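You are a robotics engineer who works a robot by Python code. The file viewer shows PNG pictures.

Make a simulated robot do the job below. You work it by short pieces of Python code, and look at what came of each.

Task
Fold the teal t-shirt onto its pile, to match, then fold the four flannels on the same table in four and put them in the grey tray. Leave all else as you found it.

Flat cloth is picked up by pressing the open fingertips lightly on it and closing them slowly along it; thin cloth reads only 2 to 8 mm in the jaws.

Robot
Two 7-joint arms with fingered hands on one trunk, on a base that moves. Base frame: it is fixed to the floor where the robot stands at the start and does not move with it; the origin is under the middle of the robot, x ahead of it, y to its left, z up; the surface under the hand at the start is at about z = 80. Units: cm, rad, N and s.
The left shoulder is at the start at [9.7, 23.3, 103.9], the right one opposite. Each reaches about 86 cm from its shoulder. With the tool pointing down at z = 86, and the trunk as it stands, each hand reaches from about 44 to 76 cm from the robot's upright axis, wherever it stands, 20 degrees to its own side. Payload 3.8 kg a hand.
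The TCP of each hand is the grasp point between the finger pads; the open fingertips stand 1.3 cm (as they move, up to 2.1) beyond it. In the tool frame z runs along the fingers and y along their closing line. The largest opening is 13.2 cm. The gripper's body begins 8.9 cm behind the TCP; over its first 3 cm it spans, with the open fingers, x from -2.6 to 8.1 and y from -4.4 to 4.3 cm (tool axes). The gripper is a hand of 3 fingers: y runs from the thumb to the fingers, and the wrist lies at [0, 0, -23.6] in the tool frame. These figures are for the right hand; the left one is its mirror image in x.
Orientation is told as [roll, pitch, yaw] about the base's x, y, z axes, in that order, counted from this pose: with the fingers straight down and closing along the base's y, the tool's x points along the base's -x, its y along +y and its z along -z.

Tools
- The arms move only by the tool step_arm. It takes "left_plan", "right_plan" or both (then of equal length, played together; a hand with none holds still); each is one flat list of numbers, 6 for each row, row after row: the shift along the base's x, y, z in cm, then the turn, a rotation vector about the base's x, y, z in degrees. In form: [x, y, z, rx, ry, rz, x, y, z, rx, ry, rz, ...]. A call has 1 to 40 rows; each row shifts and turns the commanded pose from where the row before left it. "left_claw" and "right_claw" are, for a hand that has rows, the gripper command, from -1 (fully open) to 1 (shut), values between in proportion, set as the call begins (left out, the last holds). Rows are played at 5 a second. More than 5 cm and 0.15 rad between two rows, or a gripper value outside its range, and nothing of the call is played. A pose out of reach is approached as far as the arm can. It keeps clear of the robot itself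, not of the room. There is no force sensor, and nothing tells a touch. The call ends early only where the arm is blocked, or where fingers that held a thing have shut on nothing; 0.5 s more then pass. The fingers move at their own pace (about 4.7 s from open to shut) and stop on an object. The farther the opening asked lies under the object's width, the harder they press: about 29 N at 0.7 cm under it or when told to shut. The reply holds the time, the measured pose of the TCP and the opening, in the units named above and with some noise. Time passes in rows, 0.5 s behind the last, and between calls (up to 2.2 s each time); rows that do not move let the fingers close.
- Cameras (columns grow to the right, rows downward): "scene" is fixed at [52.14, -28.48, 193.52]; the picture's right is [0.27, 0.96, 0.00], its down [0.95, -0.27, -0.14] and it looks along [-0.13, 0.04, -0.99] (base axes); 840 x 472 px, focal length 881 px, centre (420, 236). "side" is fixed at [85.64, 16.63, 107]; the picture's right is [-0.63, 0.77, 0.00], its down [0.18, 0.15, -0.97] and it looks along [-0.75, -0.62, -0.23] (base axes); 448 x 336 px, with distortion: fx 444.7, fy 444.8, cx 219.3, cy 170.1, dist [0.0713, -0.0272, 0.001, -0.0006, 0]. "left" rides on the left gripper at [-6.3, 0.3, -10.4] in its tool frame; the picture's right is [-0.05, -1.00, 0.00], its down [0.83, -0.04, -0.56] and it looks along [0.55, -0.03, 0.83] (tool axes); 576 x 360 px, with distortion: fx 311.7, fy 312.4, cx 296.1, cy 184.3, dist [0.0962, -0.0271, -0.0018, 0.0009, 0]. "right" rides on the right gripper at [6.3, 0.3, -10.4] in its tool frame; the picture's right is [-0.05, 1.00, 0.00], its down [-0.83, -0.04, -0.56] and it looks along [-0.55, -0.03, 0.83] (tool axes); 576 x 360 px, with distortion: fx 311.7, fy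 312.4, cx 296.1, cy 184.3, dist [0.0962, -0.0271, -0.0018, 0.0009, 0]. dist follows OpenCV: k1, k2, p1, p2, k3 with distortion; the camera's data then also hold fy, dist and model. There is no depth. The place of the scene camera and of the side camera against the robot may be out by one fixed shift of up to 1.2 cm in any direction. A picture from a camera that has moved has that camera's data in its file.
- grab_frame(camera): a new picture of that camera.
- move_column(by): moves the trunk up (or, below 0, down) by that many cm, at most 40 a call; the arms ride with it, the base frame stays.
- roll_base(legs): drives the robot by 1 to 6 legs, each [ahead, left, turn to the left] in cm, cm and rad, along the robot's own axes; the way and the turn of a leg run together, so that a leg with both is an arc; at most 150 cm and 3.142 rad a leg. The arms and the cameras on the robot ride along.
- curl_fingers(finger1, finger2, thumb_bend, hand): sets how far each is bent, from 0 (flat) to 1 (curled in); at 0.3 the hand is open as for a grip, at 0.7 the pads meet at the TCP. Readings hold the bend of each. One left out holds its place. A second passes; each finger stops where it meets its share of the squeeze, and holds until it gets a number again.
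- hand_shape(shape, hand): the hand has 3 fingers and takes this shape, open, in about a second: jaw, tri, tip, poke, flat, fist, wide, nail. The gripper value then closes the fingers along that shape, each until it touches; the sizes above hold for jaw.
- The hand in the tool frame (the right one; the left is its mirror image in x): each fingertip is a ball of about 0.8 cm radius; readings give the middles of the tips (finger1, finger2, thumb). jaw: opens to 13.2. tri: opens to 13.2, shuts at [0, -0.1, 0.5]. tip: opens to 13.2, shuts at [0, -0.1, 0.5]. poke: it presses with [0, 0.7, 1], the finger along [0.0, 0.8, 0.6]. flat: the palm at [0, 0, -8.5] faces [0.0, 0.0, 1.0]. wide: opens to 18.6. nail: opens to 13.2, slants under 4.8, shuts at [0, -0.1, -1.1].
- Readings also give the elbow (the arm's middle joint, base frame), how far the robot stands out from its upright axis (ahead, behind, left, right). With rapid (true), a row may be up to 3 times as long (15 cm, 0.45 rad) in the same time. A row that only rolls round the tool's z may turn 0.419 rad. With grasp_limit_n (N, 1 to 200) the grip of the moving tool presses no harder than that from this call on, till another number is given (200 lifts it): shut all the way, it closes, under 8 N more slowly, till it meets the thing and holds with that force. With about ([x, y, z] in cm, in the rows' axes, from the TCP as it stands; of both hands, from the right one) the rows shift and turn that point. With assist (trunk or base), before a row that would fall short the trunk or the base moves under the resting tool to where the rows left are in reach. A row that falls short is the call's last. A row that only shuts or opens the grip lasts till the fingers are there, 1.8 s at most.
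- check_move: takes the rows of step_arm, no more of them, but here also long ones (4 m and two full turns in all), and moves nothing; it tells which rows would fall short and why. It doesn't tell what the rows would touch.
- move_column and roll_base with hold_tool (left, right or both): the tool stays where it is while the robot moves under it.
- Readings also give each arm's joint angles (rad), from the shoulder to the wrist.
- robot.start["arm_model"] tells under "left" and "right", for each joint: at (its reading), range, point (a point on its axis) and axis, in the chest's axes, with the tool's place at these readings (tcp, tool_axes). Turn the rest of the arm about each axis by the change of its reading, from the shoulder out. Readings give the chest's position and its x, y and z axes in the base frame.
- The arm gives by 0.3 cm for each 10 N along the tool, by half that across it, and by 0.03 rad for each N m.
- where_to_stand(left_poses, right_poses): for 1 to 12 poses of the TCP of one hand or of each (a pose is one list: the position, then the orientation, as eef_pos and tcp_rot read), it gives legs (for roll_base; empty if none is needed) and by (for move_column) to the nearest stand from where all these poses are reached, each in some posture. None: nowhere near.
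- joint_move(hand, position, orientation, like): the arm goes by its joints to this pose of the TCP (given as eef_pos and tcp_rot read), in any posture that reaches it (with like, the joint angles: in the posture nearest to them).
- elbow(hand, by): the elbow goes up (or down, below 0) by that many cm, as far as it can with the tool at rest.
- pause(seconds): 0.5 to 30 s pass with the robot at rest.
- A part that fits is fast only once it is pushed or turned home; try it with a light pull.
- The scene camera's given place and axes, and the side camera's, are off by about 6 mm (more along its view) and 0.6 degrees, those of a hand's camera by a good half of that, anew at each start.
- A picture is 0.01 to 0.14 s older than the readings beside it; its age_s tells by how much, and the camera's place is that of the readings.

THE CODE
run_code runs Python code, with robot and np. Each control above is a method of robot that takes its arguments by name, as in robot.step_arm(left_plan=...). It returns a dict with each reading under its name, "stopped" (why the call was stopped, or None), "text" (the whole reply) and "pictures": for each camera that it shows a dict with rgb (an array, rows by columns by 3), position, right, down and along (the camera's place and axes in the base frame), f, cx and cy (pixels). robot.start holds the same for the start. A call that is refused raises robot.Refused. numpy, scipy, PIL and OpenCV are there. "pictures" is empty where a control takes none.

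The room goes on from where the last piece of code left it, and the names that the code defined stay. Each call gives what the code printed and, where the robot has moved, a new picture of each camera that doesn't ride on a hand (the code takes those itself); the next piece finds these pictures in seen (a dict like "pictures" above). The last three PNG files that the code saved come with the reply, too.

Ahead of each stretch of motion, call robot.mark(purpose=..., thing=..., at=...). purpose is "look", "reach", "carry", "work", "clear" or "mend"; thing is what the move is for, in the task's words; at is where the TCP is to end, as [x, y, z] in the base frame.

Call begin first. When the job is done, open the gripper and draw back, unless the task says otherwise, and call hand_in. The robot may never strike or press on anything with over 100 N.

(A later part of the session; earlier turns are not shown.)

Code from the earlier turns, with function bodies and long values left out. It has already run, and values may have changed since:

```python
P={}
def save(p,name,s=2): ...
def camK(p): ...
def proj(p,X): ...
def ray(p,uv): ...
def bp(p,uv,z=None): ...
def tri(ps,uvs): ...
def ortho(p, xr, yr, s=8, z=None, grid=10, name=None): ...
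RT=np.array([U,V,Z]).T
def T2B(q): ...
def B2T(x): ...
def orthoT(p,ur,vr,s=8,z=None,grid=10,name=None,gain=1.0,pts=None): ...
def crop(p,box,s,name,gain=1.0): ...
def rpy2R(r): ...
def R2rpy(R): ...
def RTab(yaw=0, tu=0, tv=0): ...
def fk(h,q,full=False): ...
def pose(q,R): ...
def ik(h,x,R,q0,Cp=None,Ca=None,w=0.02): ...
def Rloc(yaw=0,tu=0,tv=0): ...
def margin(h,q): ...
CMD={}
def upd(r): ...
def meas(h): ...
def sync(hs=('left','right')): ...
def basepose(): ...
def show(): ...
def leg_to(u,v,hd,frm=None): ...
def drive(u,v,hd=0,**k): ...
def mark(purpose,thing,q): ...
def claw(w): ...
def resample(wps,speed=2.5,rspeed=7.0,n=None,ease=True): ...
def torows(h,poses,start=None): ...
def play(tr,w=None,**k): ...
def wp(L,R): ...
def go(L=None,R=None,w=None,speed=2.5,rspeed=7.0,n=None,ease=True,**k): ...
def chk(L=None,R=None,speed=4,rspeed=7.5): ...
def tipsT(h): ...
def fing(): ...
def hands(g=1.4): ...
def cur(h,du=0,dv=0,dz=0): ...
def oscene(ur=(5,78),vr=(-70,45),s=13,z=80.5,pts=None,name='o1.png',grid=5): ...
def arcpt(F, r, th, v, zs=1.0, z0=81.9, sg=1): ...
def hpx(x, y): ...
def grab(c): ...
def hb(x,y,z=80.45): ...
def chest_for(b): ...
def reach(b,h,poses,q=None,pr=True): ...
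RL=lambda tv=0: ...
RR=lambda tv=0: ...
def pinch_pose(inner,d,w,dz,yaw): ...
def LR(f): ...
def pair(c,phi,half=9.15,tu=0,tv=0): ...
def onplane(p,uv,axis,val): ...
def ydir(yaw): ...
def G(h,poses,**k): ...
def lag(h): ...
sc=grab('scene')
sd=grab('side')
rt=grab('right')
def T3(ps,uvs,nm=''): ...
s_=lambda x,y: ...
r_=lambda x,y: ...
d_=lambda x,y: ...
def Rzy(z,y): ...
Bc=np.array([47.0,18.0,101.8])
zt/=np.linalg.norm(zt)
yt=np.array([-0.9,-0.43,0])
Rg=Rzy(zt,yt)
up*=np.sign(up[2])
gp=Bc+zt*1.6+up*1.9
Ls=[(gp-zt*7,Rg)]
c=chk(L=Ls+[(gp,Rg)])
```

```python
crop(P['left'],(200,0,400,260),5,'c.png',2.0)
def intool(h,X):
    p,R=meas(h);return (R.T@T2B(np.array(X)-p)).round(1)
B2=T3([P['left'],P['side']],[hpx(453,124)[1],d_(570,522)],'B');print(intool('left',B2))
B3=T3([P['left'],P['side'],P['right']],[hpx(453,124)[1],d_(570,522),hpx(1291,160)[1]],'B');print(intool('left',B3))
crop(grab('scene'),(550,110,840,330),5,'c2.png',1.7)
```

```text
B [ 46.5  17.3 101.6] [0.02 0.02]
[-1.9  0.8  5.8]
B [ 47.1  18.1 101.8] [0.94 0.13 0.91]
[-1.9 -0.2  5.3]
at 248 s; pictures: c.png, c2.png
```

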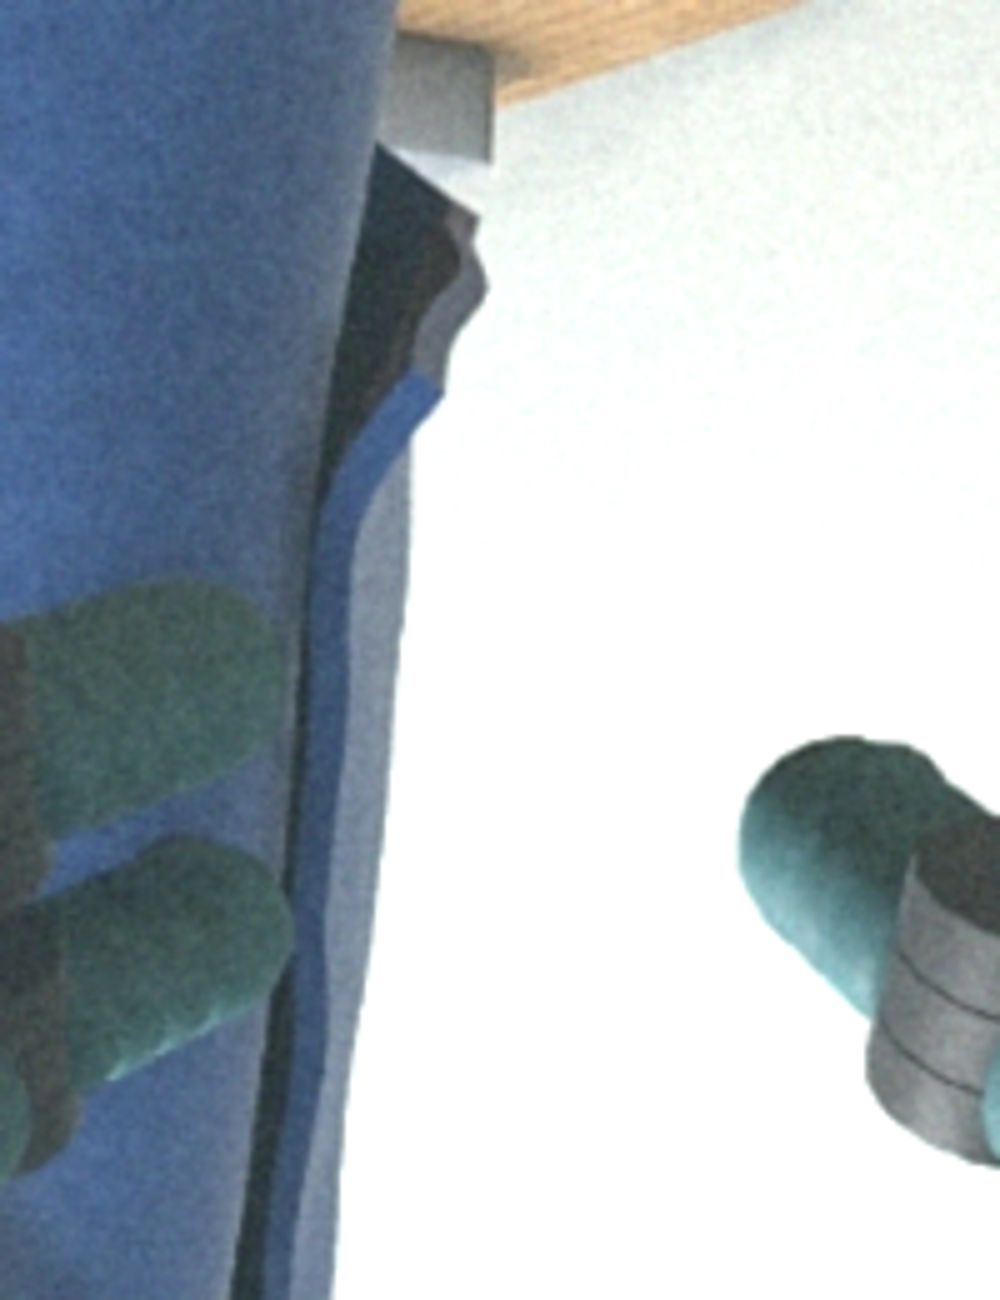

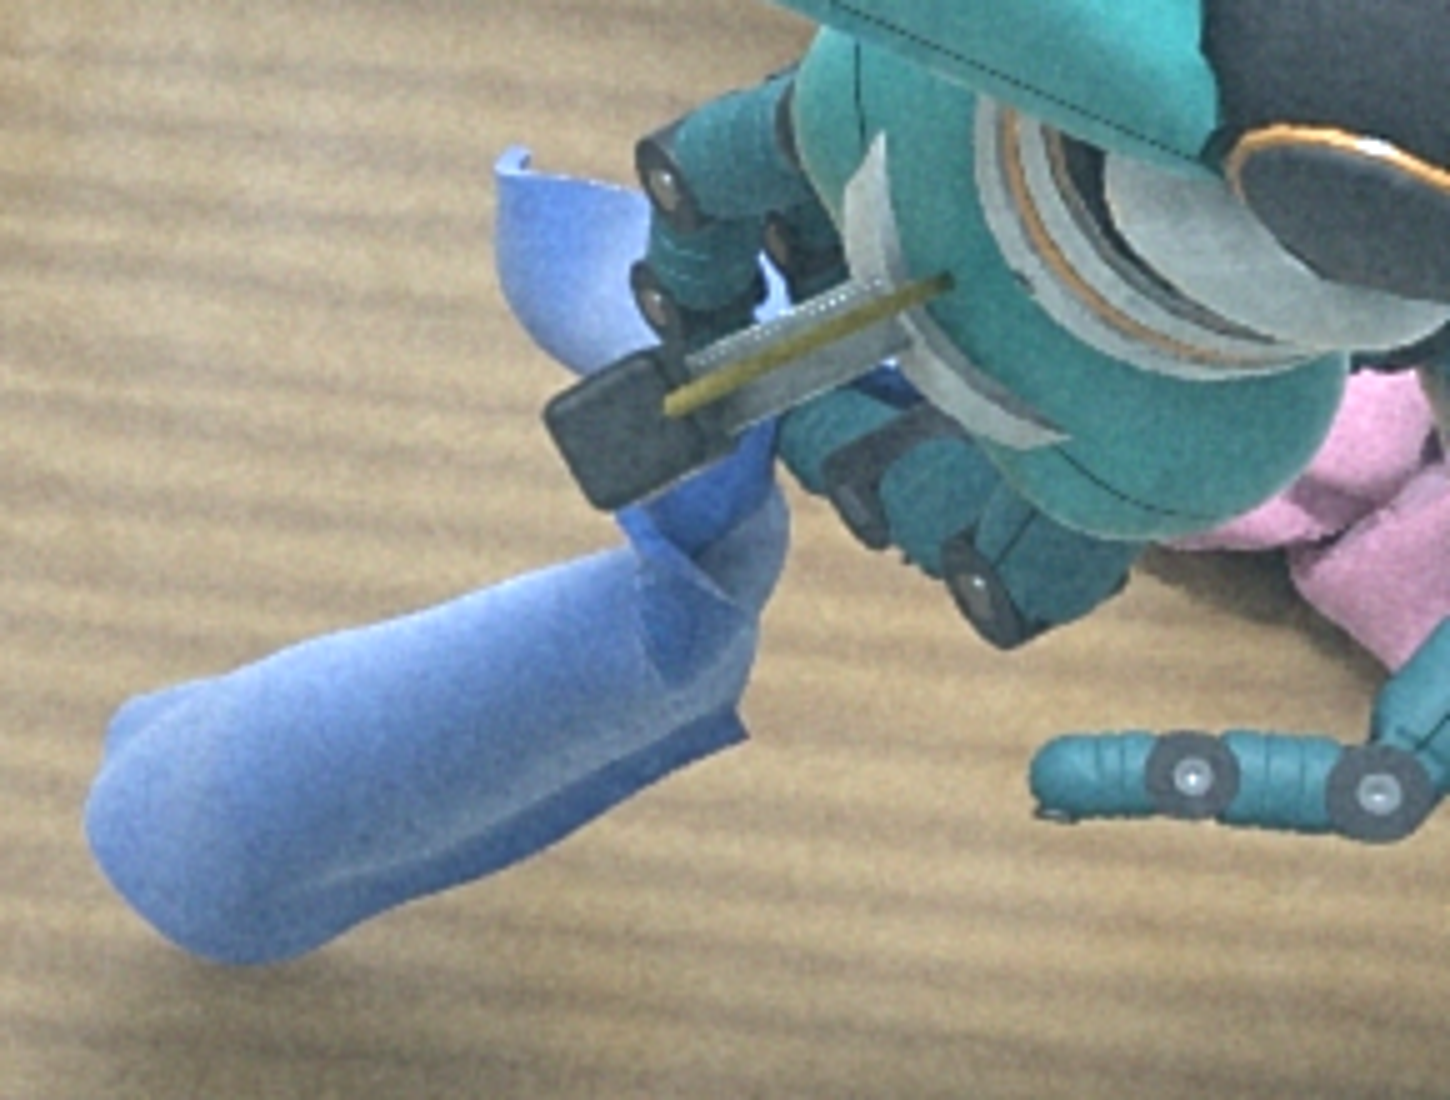

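```python
show()
hands()
p=grab('side'); crop(p,(100,0,400,336),3,'side.png')
p=grab('scene'); save(p['rgb'],'scene.png')
print(Bc,zt,yt,gp)
import inspect
```

```text
left [ 45.01  22.13 105.1 ] cmd [ 45.01  22.17 105.19] z [ 0.42 -0.86 -0.29] y [-0.9  -0.43  0.  ] w 3.66 q [ 1.23  1.   -1.09  2.2  -2.5   0.44  2.33]
right [ 44.    11.88 121.88] cmd [ 44.  12. 122.] z [-0.    0.01 -1.  ] y [-0.87 -0.5  -0.  ] w 0.0 q [ 2.17  1.08 -1.31  1.55 -1.06  1.86  0.52]
base [ 0.4 27.3  0.4] t 248.2 chest [8.27, 25.98, 117.26]
[ 47.   18.  101.8] [ 0.41169141 -0.86354783 -0.29119636] [-0.9  -0.43  0.  ] [ 47.89661368  16.12037769 103.1471045 ]
at 248 s; pictures: hands.png, side.png, scene.png
```

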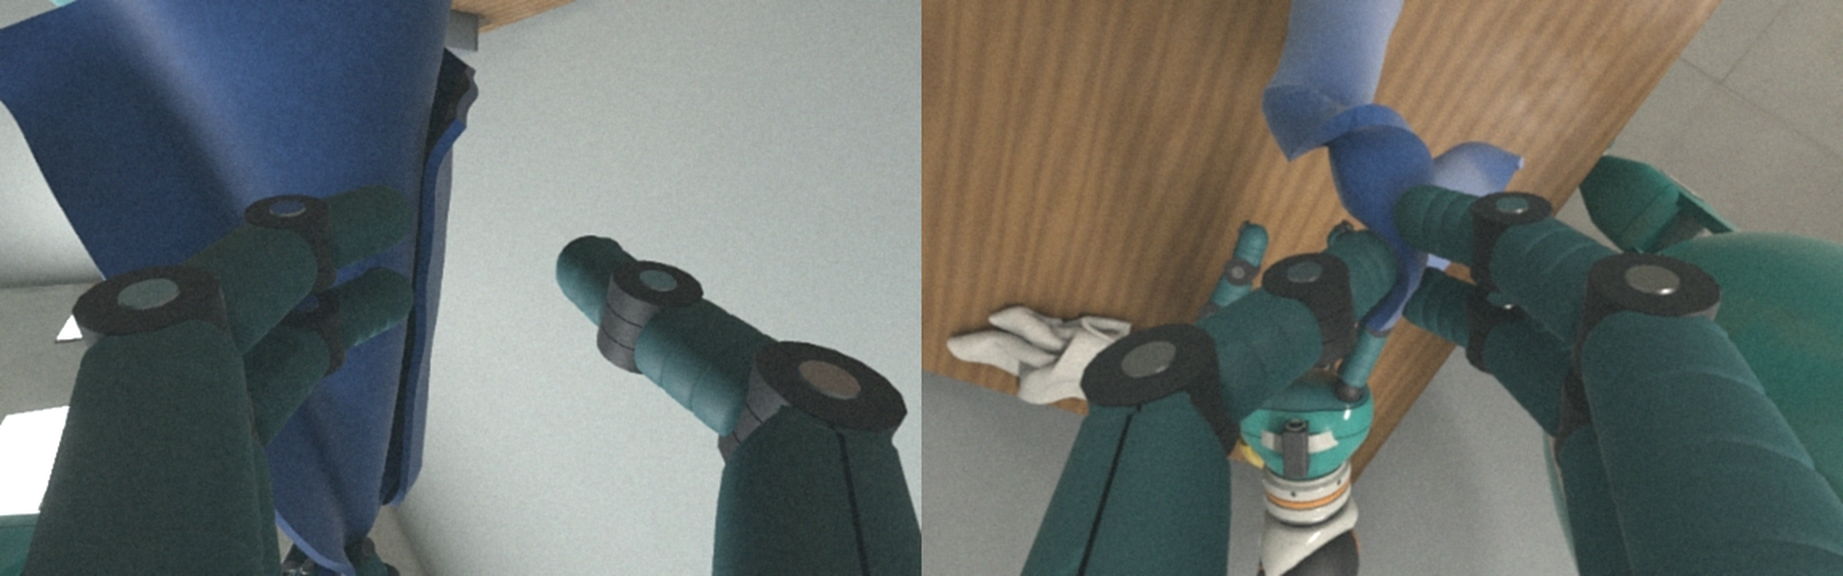

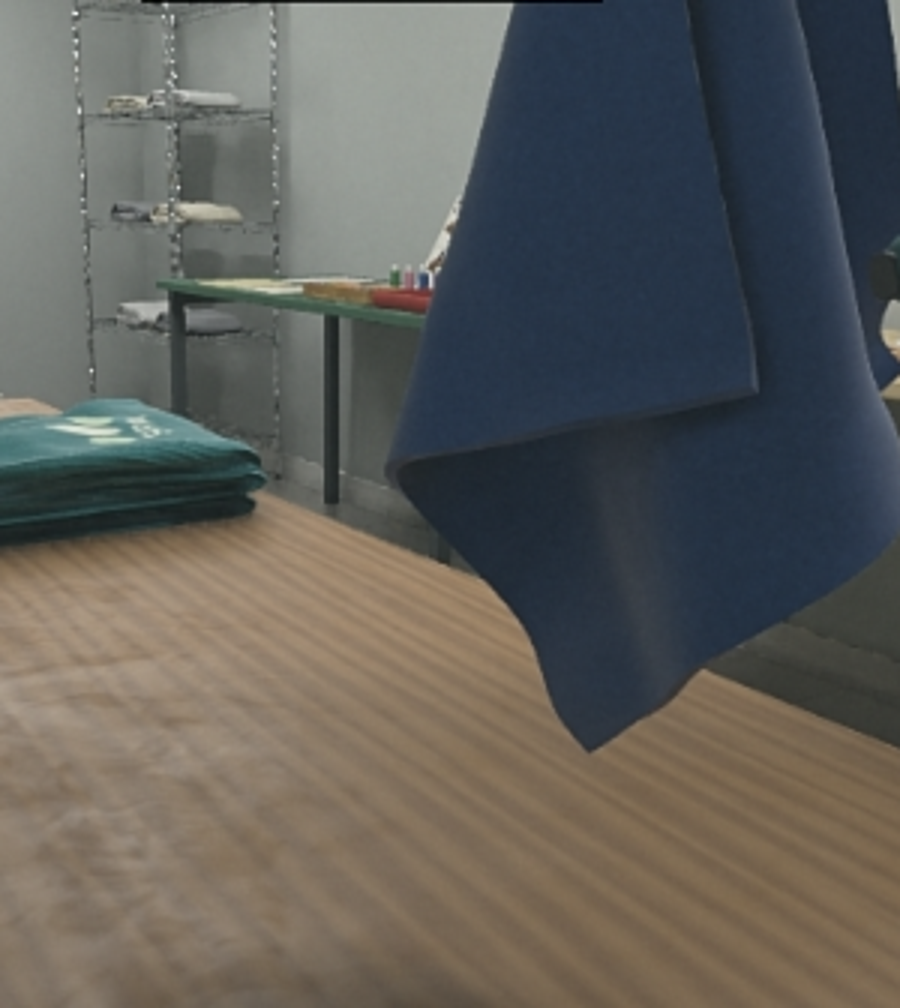

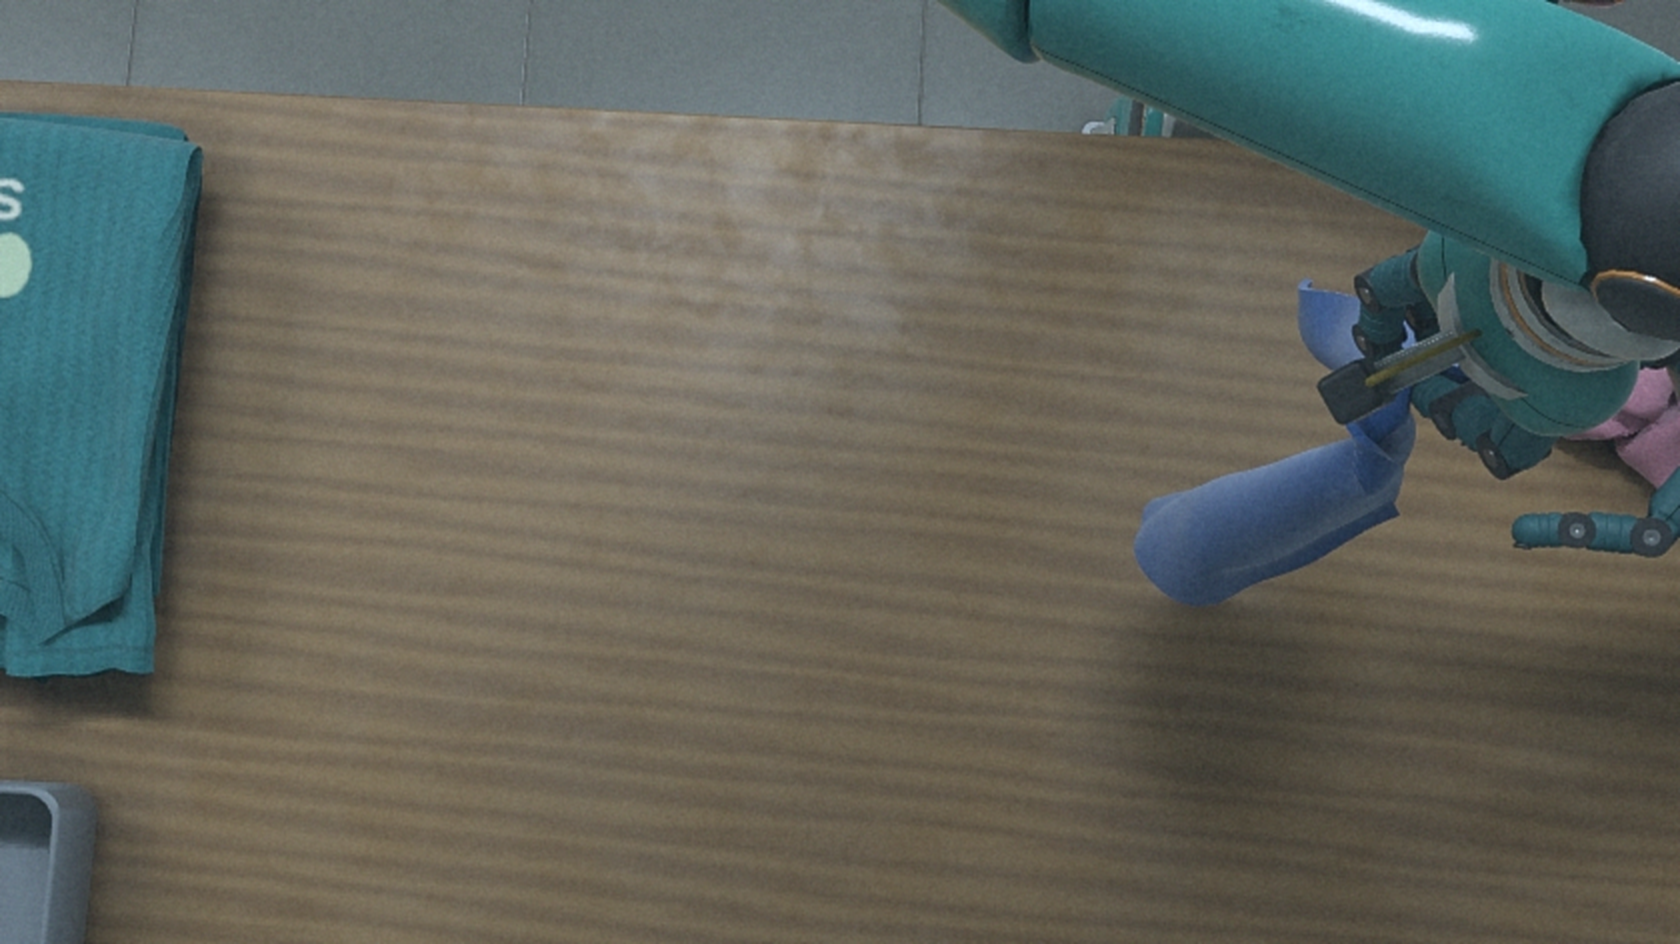

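```python
pL,RLm=meas('left')
Dw=pL+B2T(RLm@np.array([-1.5,0,5.0]))
print(Dw)
a=np.radians(-60);rel=np.array([34.3-44,12.9-11.9,100.8-121.9])
relr=np.array([rel[0]*np.cos(a)-rel[1]*np.sin(a),rel[0]*np.sin(a)+rel[1]*np.cos(a),rel[2]])
pr=Dw-relr;print(pr)
r=chk(R=[(pr,RTab(60))])
```

```text
[ 46.89796447  18.20529196 102.22504806]
[ 50.88193906   9.30484554 123.32504806]
every row is in reach
right fingertips at the last pose, as now bent (base frame): [[49.8, -8.0, 122.8], [51.6, -6.4, 122.7], [51.8, -8.4, 122.9]]
at 248 s; pictures: scene, side
```

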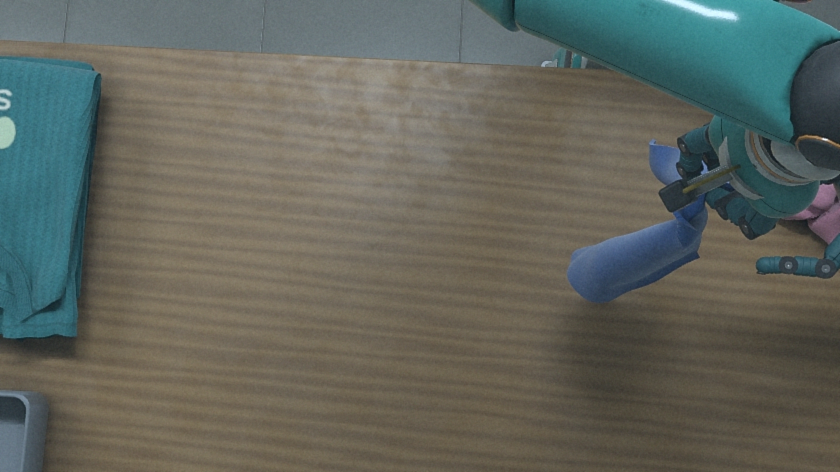

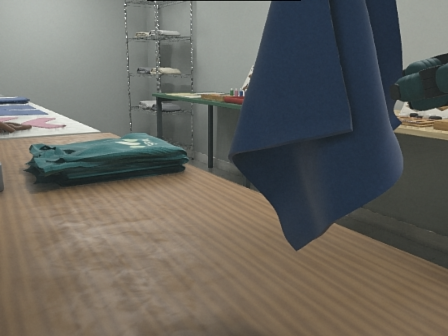

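```python
mark('work','blue flannel',pr)
go(R=[(pr,RTab(60))],rspeed=5.5)
show();hands()
p=grab('side'); crop(p,(148,0,448,336),3,'side.png')
```

```text
left [ 44.96  22.13 105.13] cmd [ 45.01  22.17 105.19] z [ 0.41 -0.86 -0.29] y [-0.9  -0.43 -0.  ] w 3.66 q [ 1.22  1.   -1.09  2.2  -2.5   0.43  2.33]
right [ 50.72   9.04 123.32] cmd [ 50.88   9.3  123.33] z [ 0.  0. -1.] y [-0.87  0.5  -0.  ] w 0.0 q [ 2.23  0.98 -1.49  1.2  -1.09  1.87  1.27]
base [ 0.5 27.2  0.4] t 252.4 chest [8.14, 26.0, 117.39]
at 254 s; pictures: scene, side, hands.png, side.png
```

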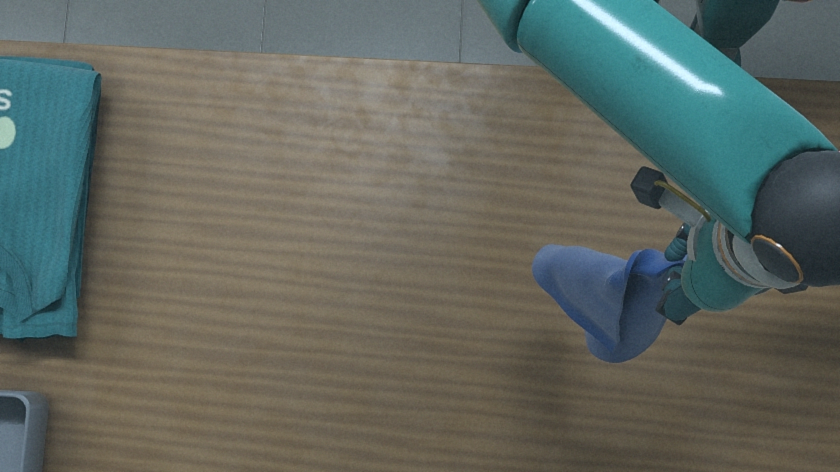

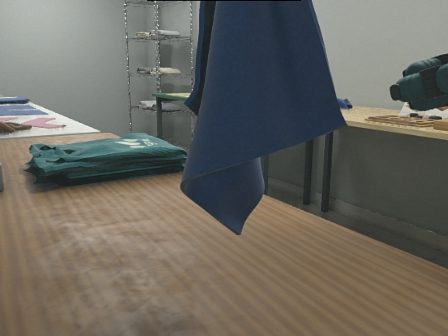

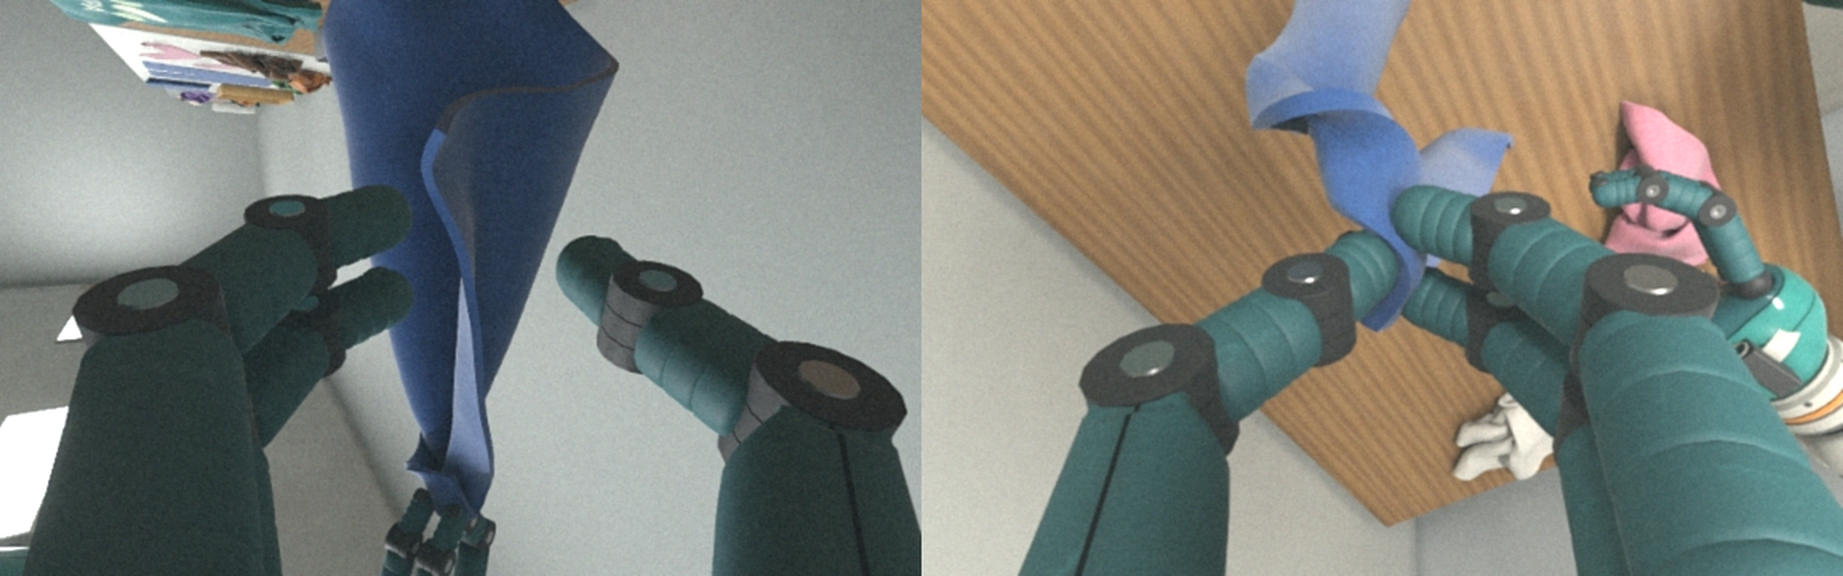

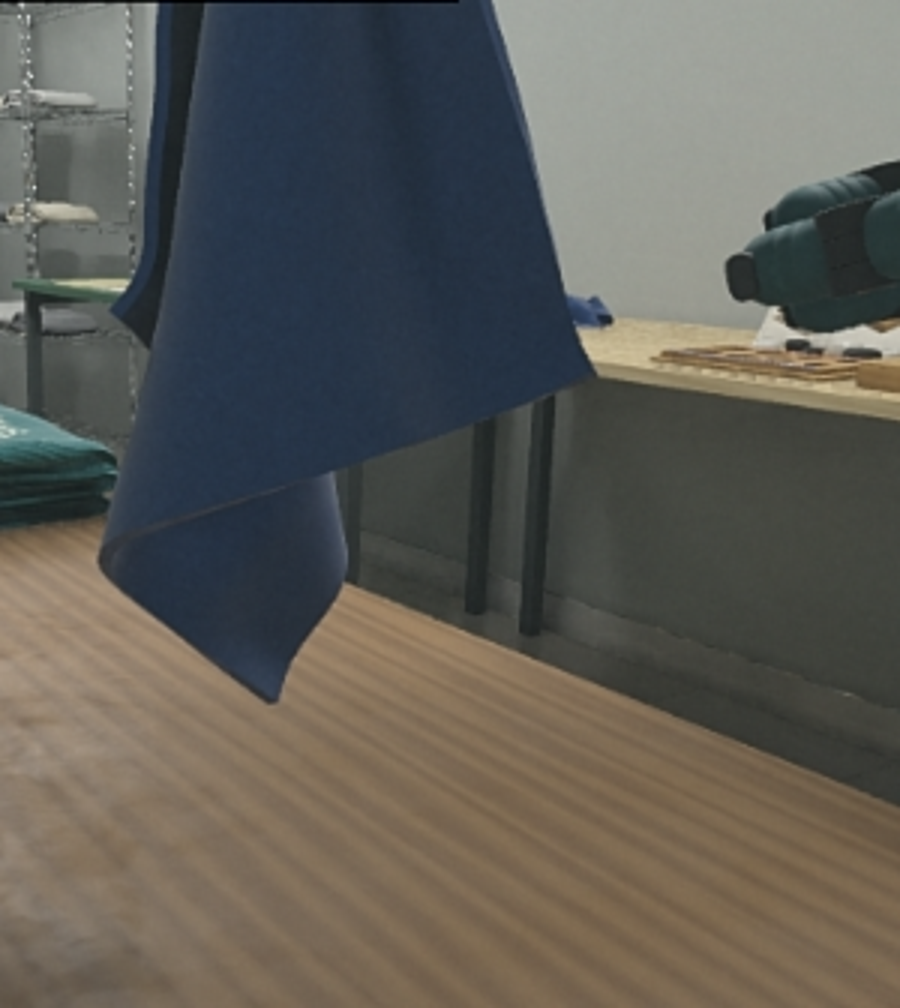

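```python
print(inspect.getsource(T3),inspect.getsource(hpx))
c1,u1=hpx(440,132);c2,u2=hpx(1511,146);us=(597/3+148,375/3)
X=T3([P['left'],P['right'],P['side']],[u1,u2,us],'D')
X2=T3([P['left'],P['side']],[u1,us],'D')
X3=T3([P['left'],P['right']],[u1,u2],'D')
for x in (X,X2,X3): print(intool('left',x))
```

```text
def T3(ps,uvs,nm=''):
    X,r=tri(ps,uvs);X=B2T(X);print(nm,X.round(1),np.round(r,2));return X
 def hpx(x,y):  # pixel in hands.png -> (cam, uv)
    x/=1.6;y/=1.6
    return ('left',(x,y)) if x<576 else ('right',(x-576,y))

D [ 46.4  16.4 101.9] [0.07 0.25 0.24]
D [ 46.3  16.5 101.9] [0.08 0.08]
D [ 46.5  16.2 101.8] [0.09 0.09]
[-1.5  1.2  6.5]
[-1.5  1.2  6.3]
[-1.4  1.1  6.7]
at 254 s; pictures: none, as the robot has not moved
```

```python
pL,RLm=meas('left')
gp=CMD['left'][0]+B2T(RLm@np.array([0,0.7,7.7]))
mark('reach','blue flannel',gp)
go(L=[(gp,Rg)],speed=2.2)
go(L=[(gp,Rg)],w=0,n=3)
show();hands()
p=grab('side'); crop(p,(148,0,448,336),3,'side.png')
```

```text
left [ 47.52  15.21 102.93] cmd [ 47.57  15.21 102.98] z [ 0.41 -0.86 -0.29] y [-0.9  -0.43 -0.  ] w 0.0 q [ 1.25  0.74 -1.12  2.   -2.57  0.49  2.31]
right [ 50.78   9.11 123.28] cmd [ 50.88   9.3  123.33] z [ 0.  0. -1.] y [-0.87  0.5  -0.  ] w 0.0 q [ 2.23  0.98 -1.48  1.2  -1.09  1.87  1.27]
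base [ 0.5 27.2  0.4] t 258.4 chest [8.22, 26.01, 117.34]
at 259 s; pictures: scene, side, hands.png, side.png
```

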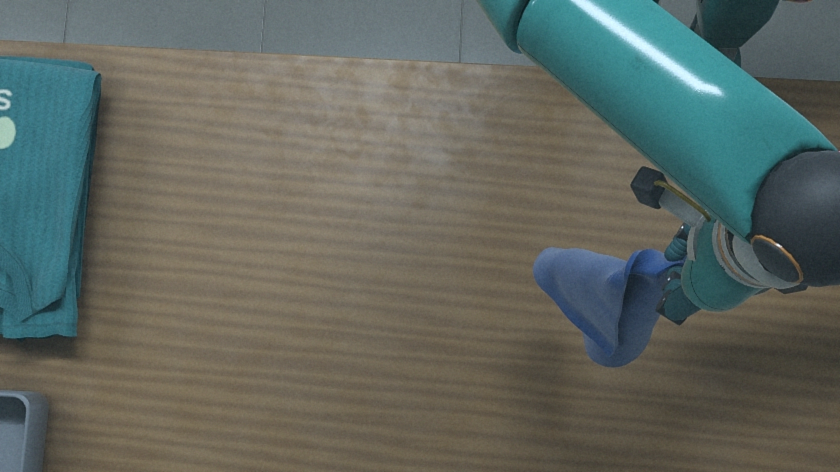

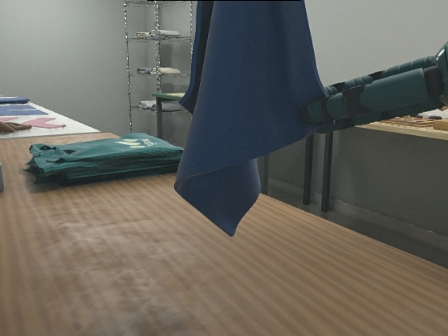

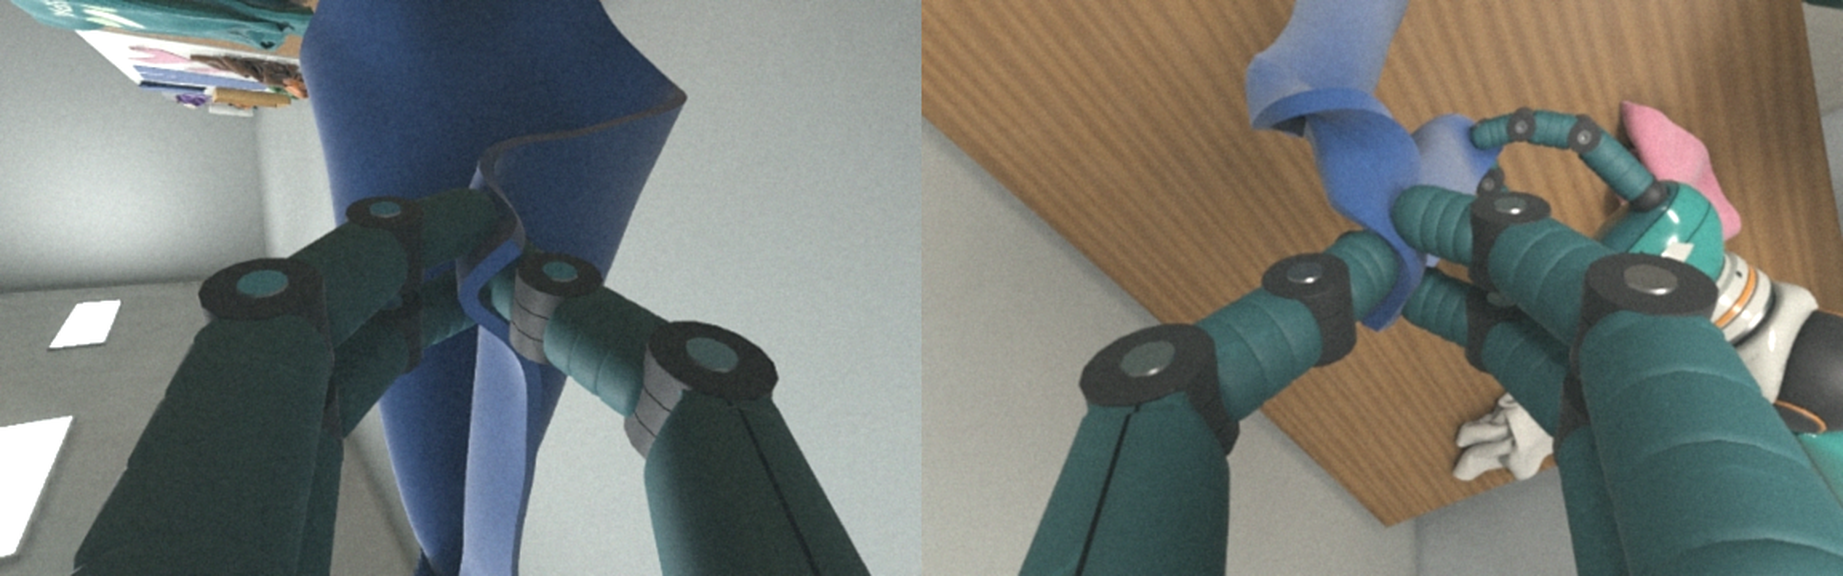

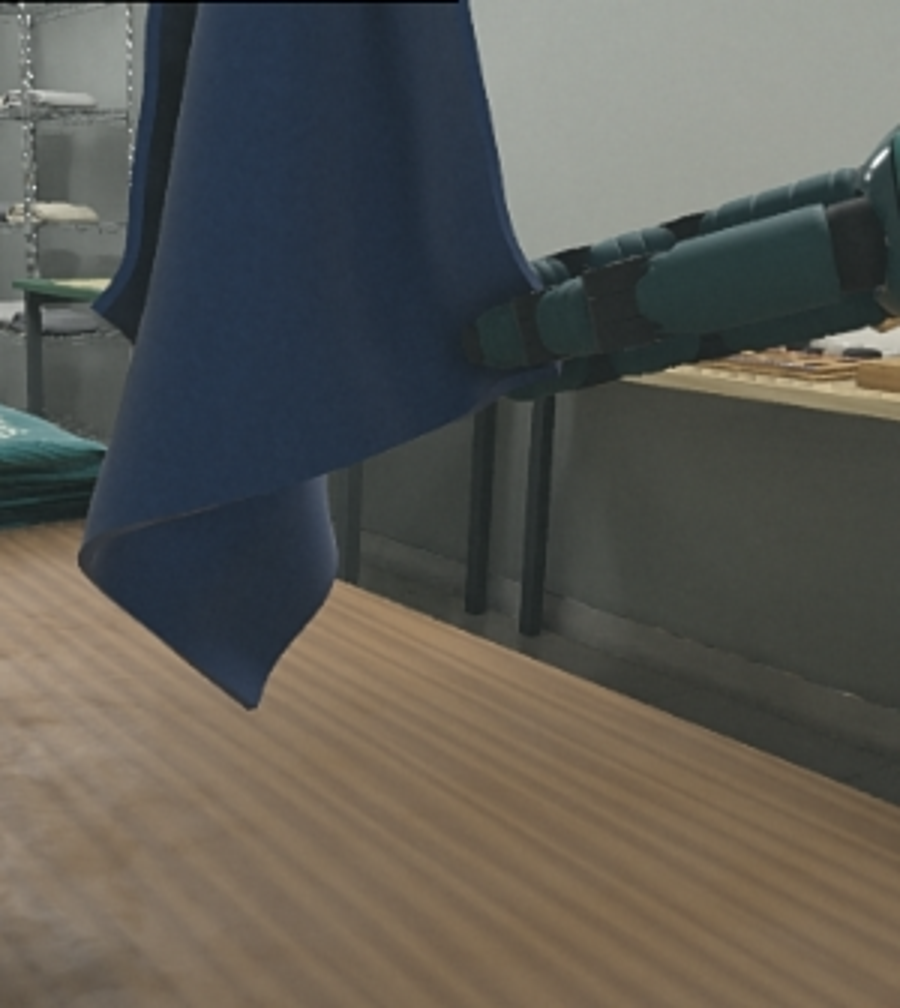

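```python
from scipy.spatial.transform import Rotation as Rot, Slerp
def slerp(Ra,Rb,s): return Slerp([0,1],Rot.from_matrix([Ra,Rb]))([s]).as_matrix()[0]
def spread_path(pr1,Rr1,d1,Rl1,n=6,hold='right',zpow=2):
    oth='left' if hold=='right' else 'right'
    pr0,Rr0=CMD[hold];pl0,Rl0=CMD[oth]
    d0=pl0-pr0;L0=np.linalg.norm(d0);d1=np.array(d1,float);L1=np.linalg.norm(d1)
    a=d0/L0;b=d1/L1;om=np.arccos(a@b)
    A=[];B=[]
    for s in np.linspace(0,1,n+1)[1:]:
        p=pr0+(np.array(pr1)-pr0)*np.array([s,s,s**zpow])
        d=(np.sin((1-s)*om)*a+np.sin(s*om)*b)/np.sin(om)*(L0+(L1-L0)*s-0.8*np.sin(np.pi*s))
        A.append((p,slerp(Rr0,Rr1,s)));B.append((p+d,slerp(Rl0,Rl1,s)))
    return (B,A) if hold=='right' else (A,B)
Lp,Rp=spread_path((41,-2.5,107.5),RTab(90),(0,21,0),RTab(90))
for a,b in zip(Lp,Rp): print(a[0].round(1),b[0].round(1))
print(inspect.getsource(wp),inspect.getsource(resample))
r=chk(Lp,Rp)
```

```text
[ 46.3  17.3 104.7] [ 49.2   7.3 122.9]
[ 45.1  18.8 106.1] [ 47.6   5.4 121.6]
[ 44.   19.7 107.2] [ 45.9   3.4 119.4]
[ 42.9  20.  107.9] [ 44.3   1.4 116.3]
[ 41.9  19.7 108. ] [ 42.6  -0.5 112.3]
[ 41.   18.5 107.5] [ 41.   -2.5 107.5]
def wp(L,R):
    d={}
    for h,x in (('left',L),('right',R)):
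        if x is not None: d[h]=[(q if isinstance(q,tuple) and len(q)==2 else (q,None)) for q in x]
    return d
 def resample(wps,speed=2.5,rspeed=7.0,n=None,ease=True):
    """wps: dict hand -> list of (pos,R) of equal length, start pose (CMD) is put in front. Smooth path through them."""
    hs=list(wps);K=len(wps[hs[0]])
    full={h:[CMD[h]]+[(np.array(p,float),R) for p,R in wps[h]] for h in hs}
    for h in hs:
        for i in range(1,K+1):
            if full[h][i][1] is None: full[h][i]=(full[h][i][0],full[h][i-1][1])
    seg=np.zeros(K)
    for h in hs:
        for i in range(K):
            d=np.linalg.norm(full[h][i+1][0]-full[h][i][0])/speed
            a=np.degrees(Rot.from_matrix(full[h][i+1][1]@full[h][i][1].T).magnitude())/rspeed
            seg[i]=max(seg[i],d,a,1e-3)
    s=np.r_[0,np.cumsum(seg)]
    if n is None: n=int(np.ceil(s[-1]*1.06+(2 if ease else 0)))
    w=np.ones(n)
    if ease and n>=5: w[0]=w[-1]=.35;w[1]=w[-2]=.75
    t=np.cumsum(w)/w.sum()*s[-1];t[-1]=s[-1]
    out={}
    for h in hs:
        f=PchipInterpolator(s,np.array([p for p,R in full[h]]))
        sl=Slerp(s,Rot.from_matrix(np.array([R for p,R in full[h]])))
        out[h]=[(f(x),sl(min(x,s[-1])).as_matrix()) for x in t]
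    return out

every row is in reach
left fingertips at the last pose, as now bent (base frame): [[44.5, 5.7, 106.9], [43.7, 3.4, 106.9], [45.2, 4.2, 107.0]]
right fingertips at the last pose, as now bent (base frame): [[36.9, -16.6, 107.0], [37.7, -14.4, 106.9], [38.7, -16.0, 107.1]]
at 259 s; pictures: scene, side
```

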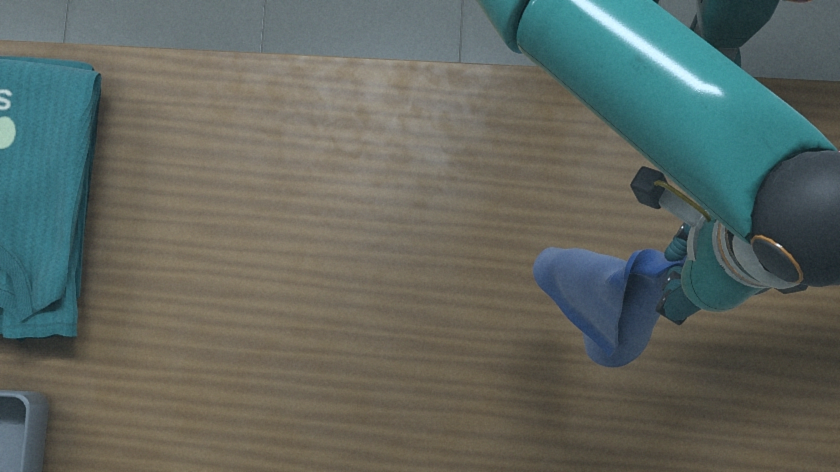

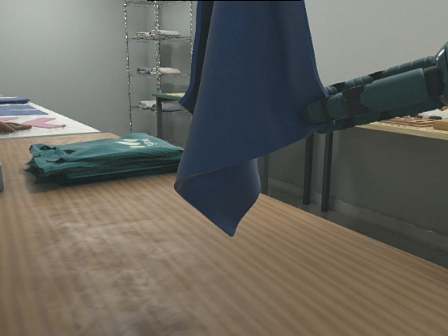

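```python
mark('work','blue flannel',Lp[-1][0])
go(Lp,Rp,speed=2.8,rspeed=7)
show();hands()
p=grab('side'); crop(p,(100,0,448,336),3,'side.png')
```

```text
left [ 40.92  18.48 107.42] cmd [ 41.   18.5 107.5] z [-0. -0. -1.] y [-1.  0.  0.] w 0.0 q [ 2.15  0.45 -1.47  1.44 -1.13  1.48  1.4 ]
right [ 40.88  -2.65 107.54] cmd [ 41.   -2.5 107.5] z [ 0.01  0.   -1.  ] y [-1.  0. -0.] w 0.0 q [ 1.93  1.54 -1.48  1.97 -1.21  1.57  0.83]
base [ 0.5 27.2  0.4] t 261.8 chest [8.25, 26.0, 117.32]
at 263 s; pictures: scene, side, hands.png, side.png
```

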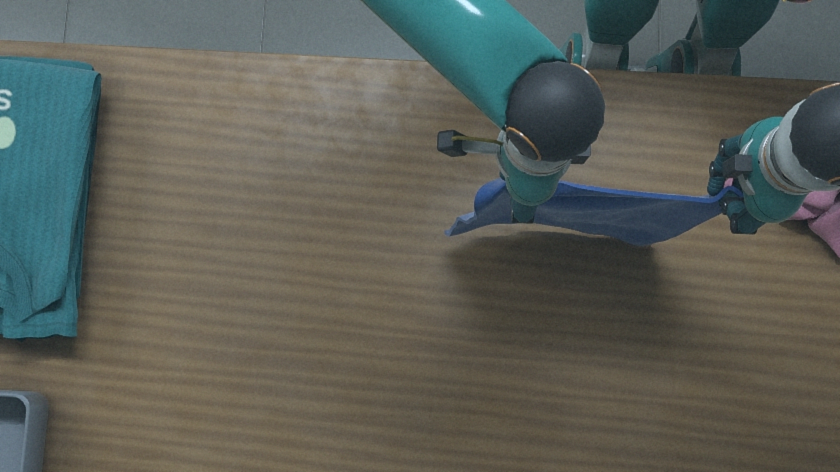

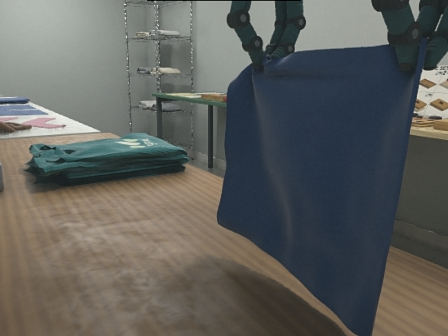

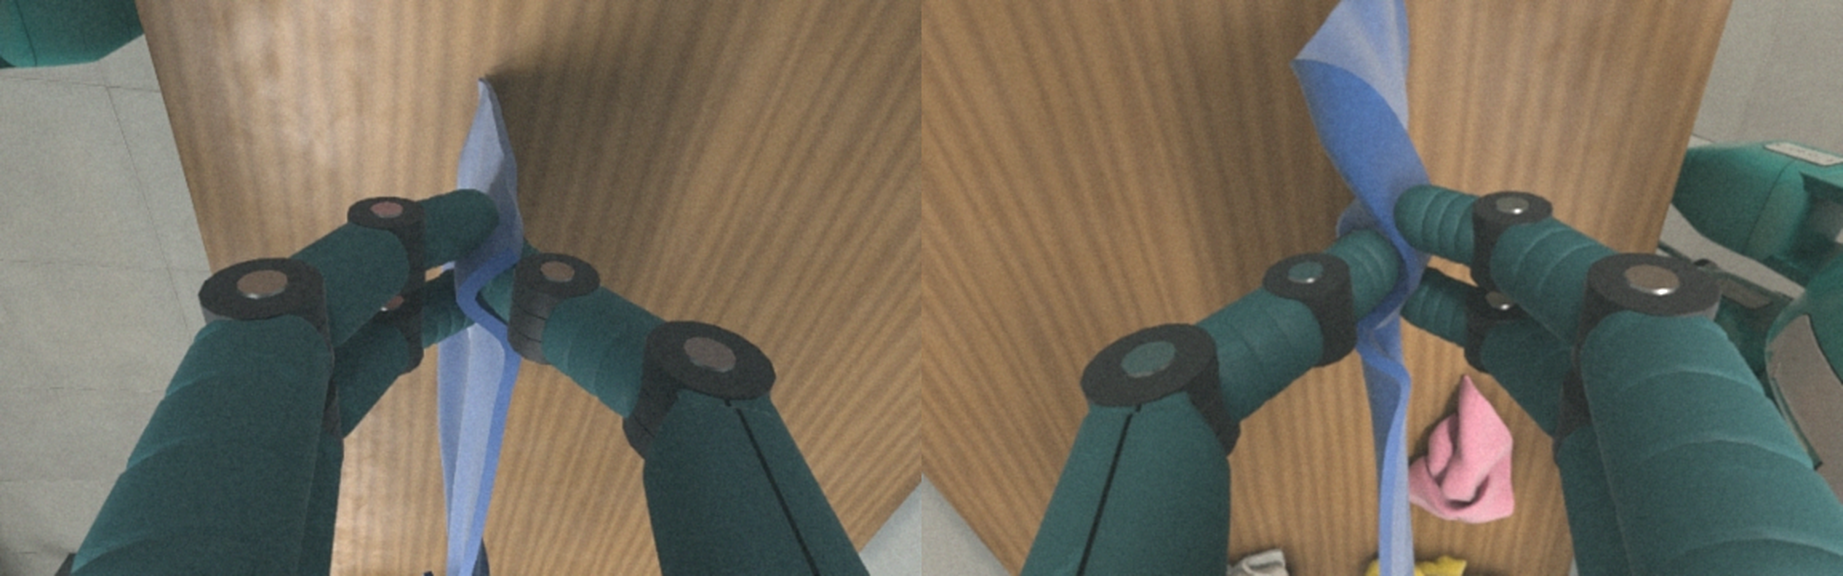

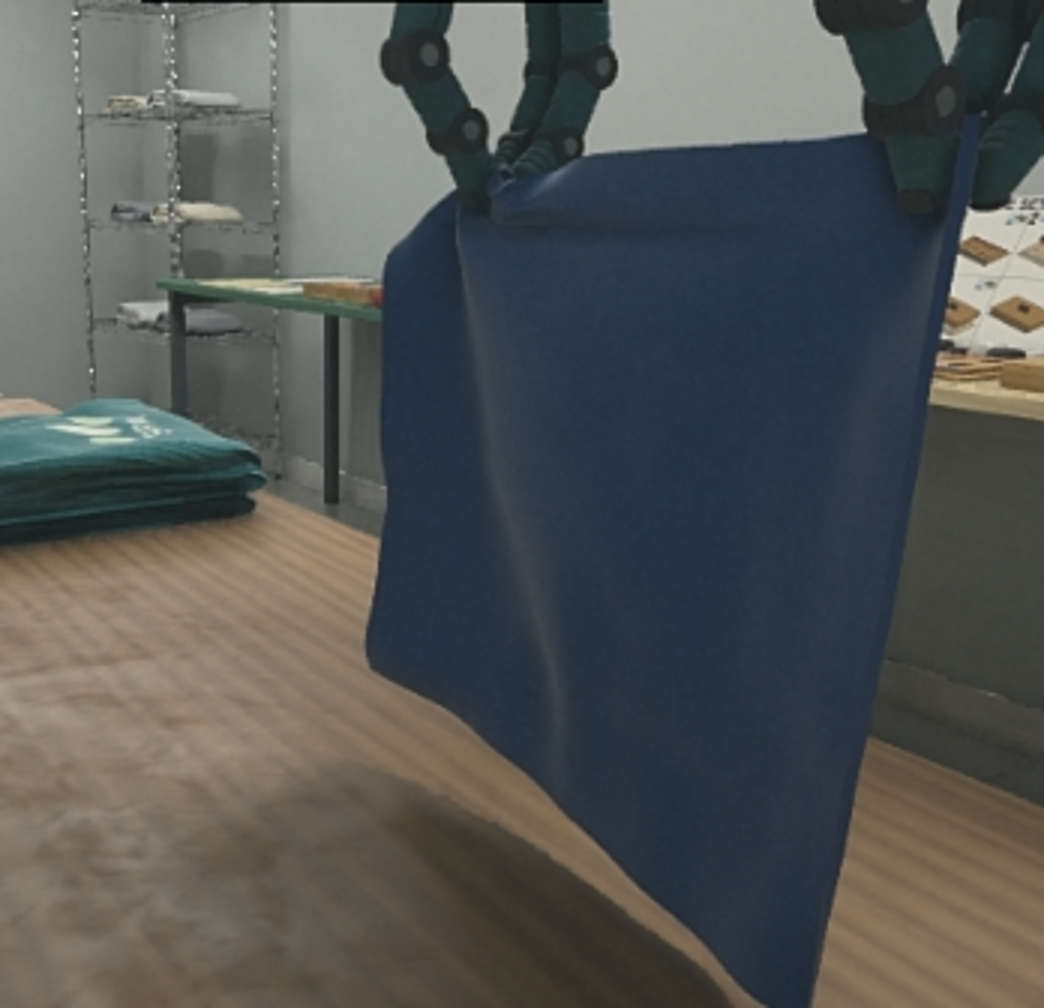

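```python
ps=grab('scene');crop(ps,(400,140,800,300),4,'scene.png')
sd=P['side']
def sp(x,y): return (x/3+100,y/3)
for nm,xy in dict(A=(385,260),Bb=(368,665),Cb=(800,1008),Dt=(978,115),mid=(560,800),top=(700,148)).items():
    print(nm,onplane(sd,sp(*xy),0,41).round(1))
T3([ps,P['right']],[(445,235),hpx(1297,63)[1]],'A?')
T3([sd,P['right']],[sp(385,260),hpx(1297,63)[1]],'A?')
T3([sd,ps],[sp(368,665),(445,235)],'B?')
T3([P['left'],ps],[hpx(483,80)[1],(650,245)],'C?')
```

```text
A [ 41.  -10.3 104. ]
Bb [ 41.  -11.7  83.5]
Cb [41.  16.1 79.7]
Dt [ 41.   19.4 109. ]
mid [41.   3.4 82.2]
top [ 41.    9.3 108.5]
A? [44.6 -7.5 99.2] [1.61 1.61]
A? [ 43.1  -6.8 104.2] [0.08 0.08]
B? [43.1 -8.6 84.8] [0.13 0.13]
C? [42.  17.8 80.4] [0.52 0.52]
at 265 s; pictures: scene.png
```

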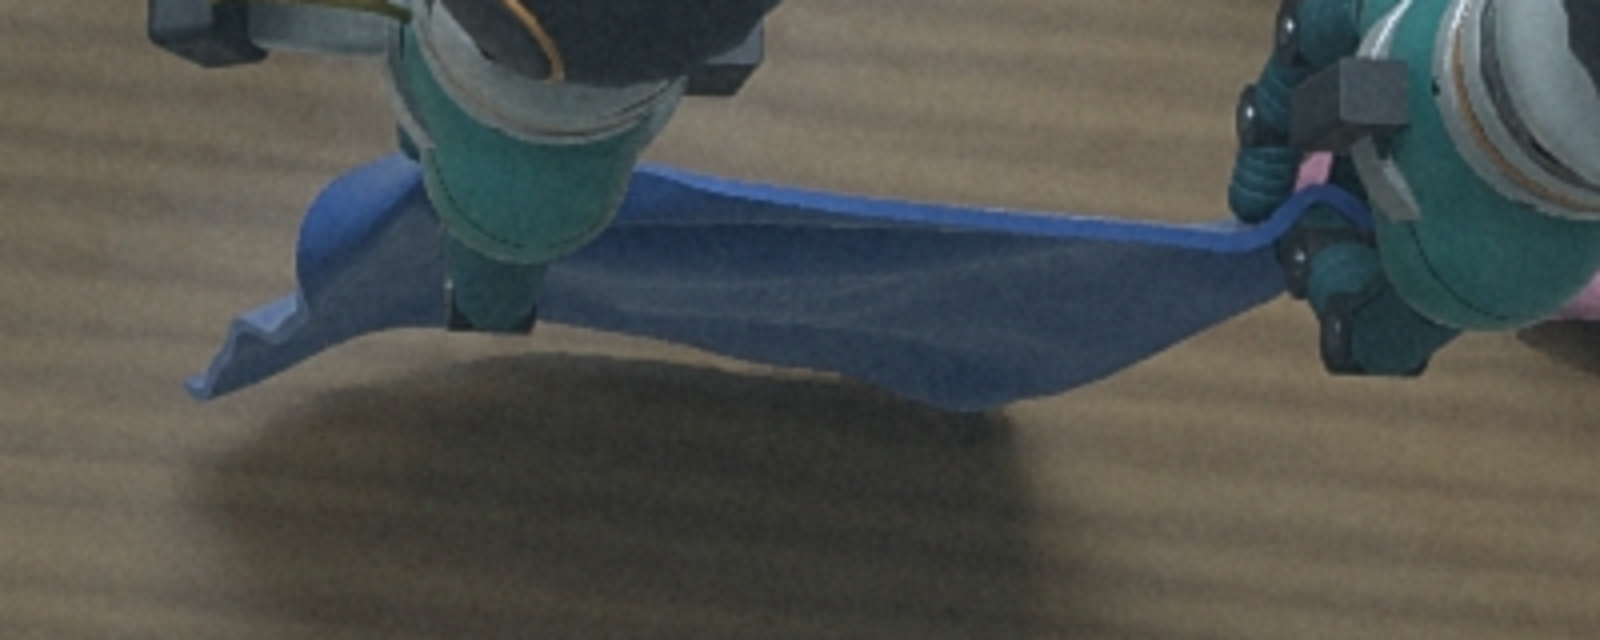

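```python
crop(grab('right'),(200,0,380,280),4,'r.png',gain=1.3)
crop(grab('side'),(200,20,340,130),8,'side.png',gain=2.0)
crop(grab('left'),(230,200,350,360),6,'l.png',gain=1.3)
```

```text
at 265 s; pictures: r.png, side.png, l.png
```

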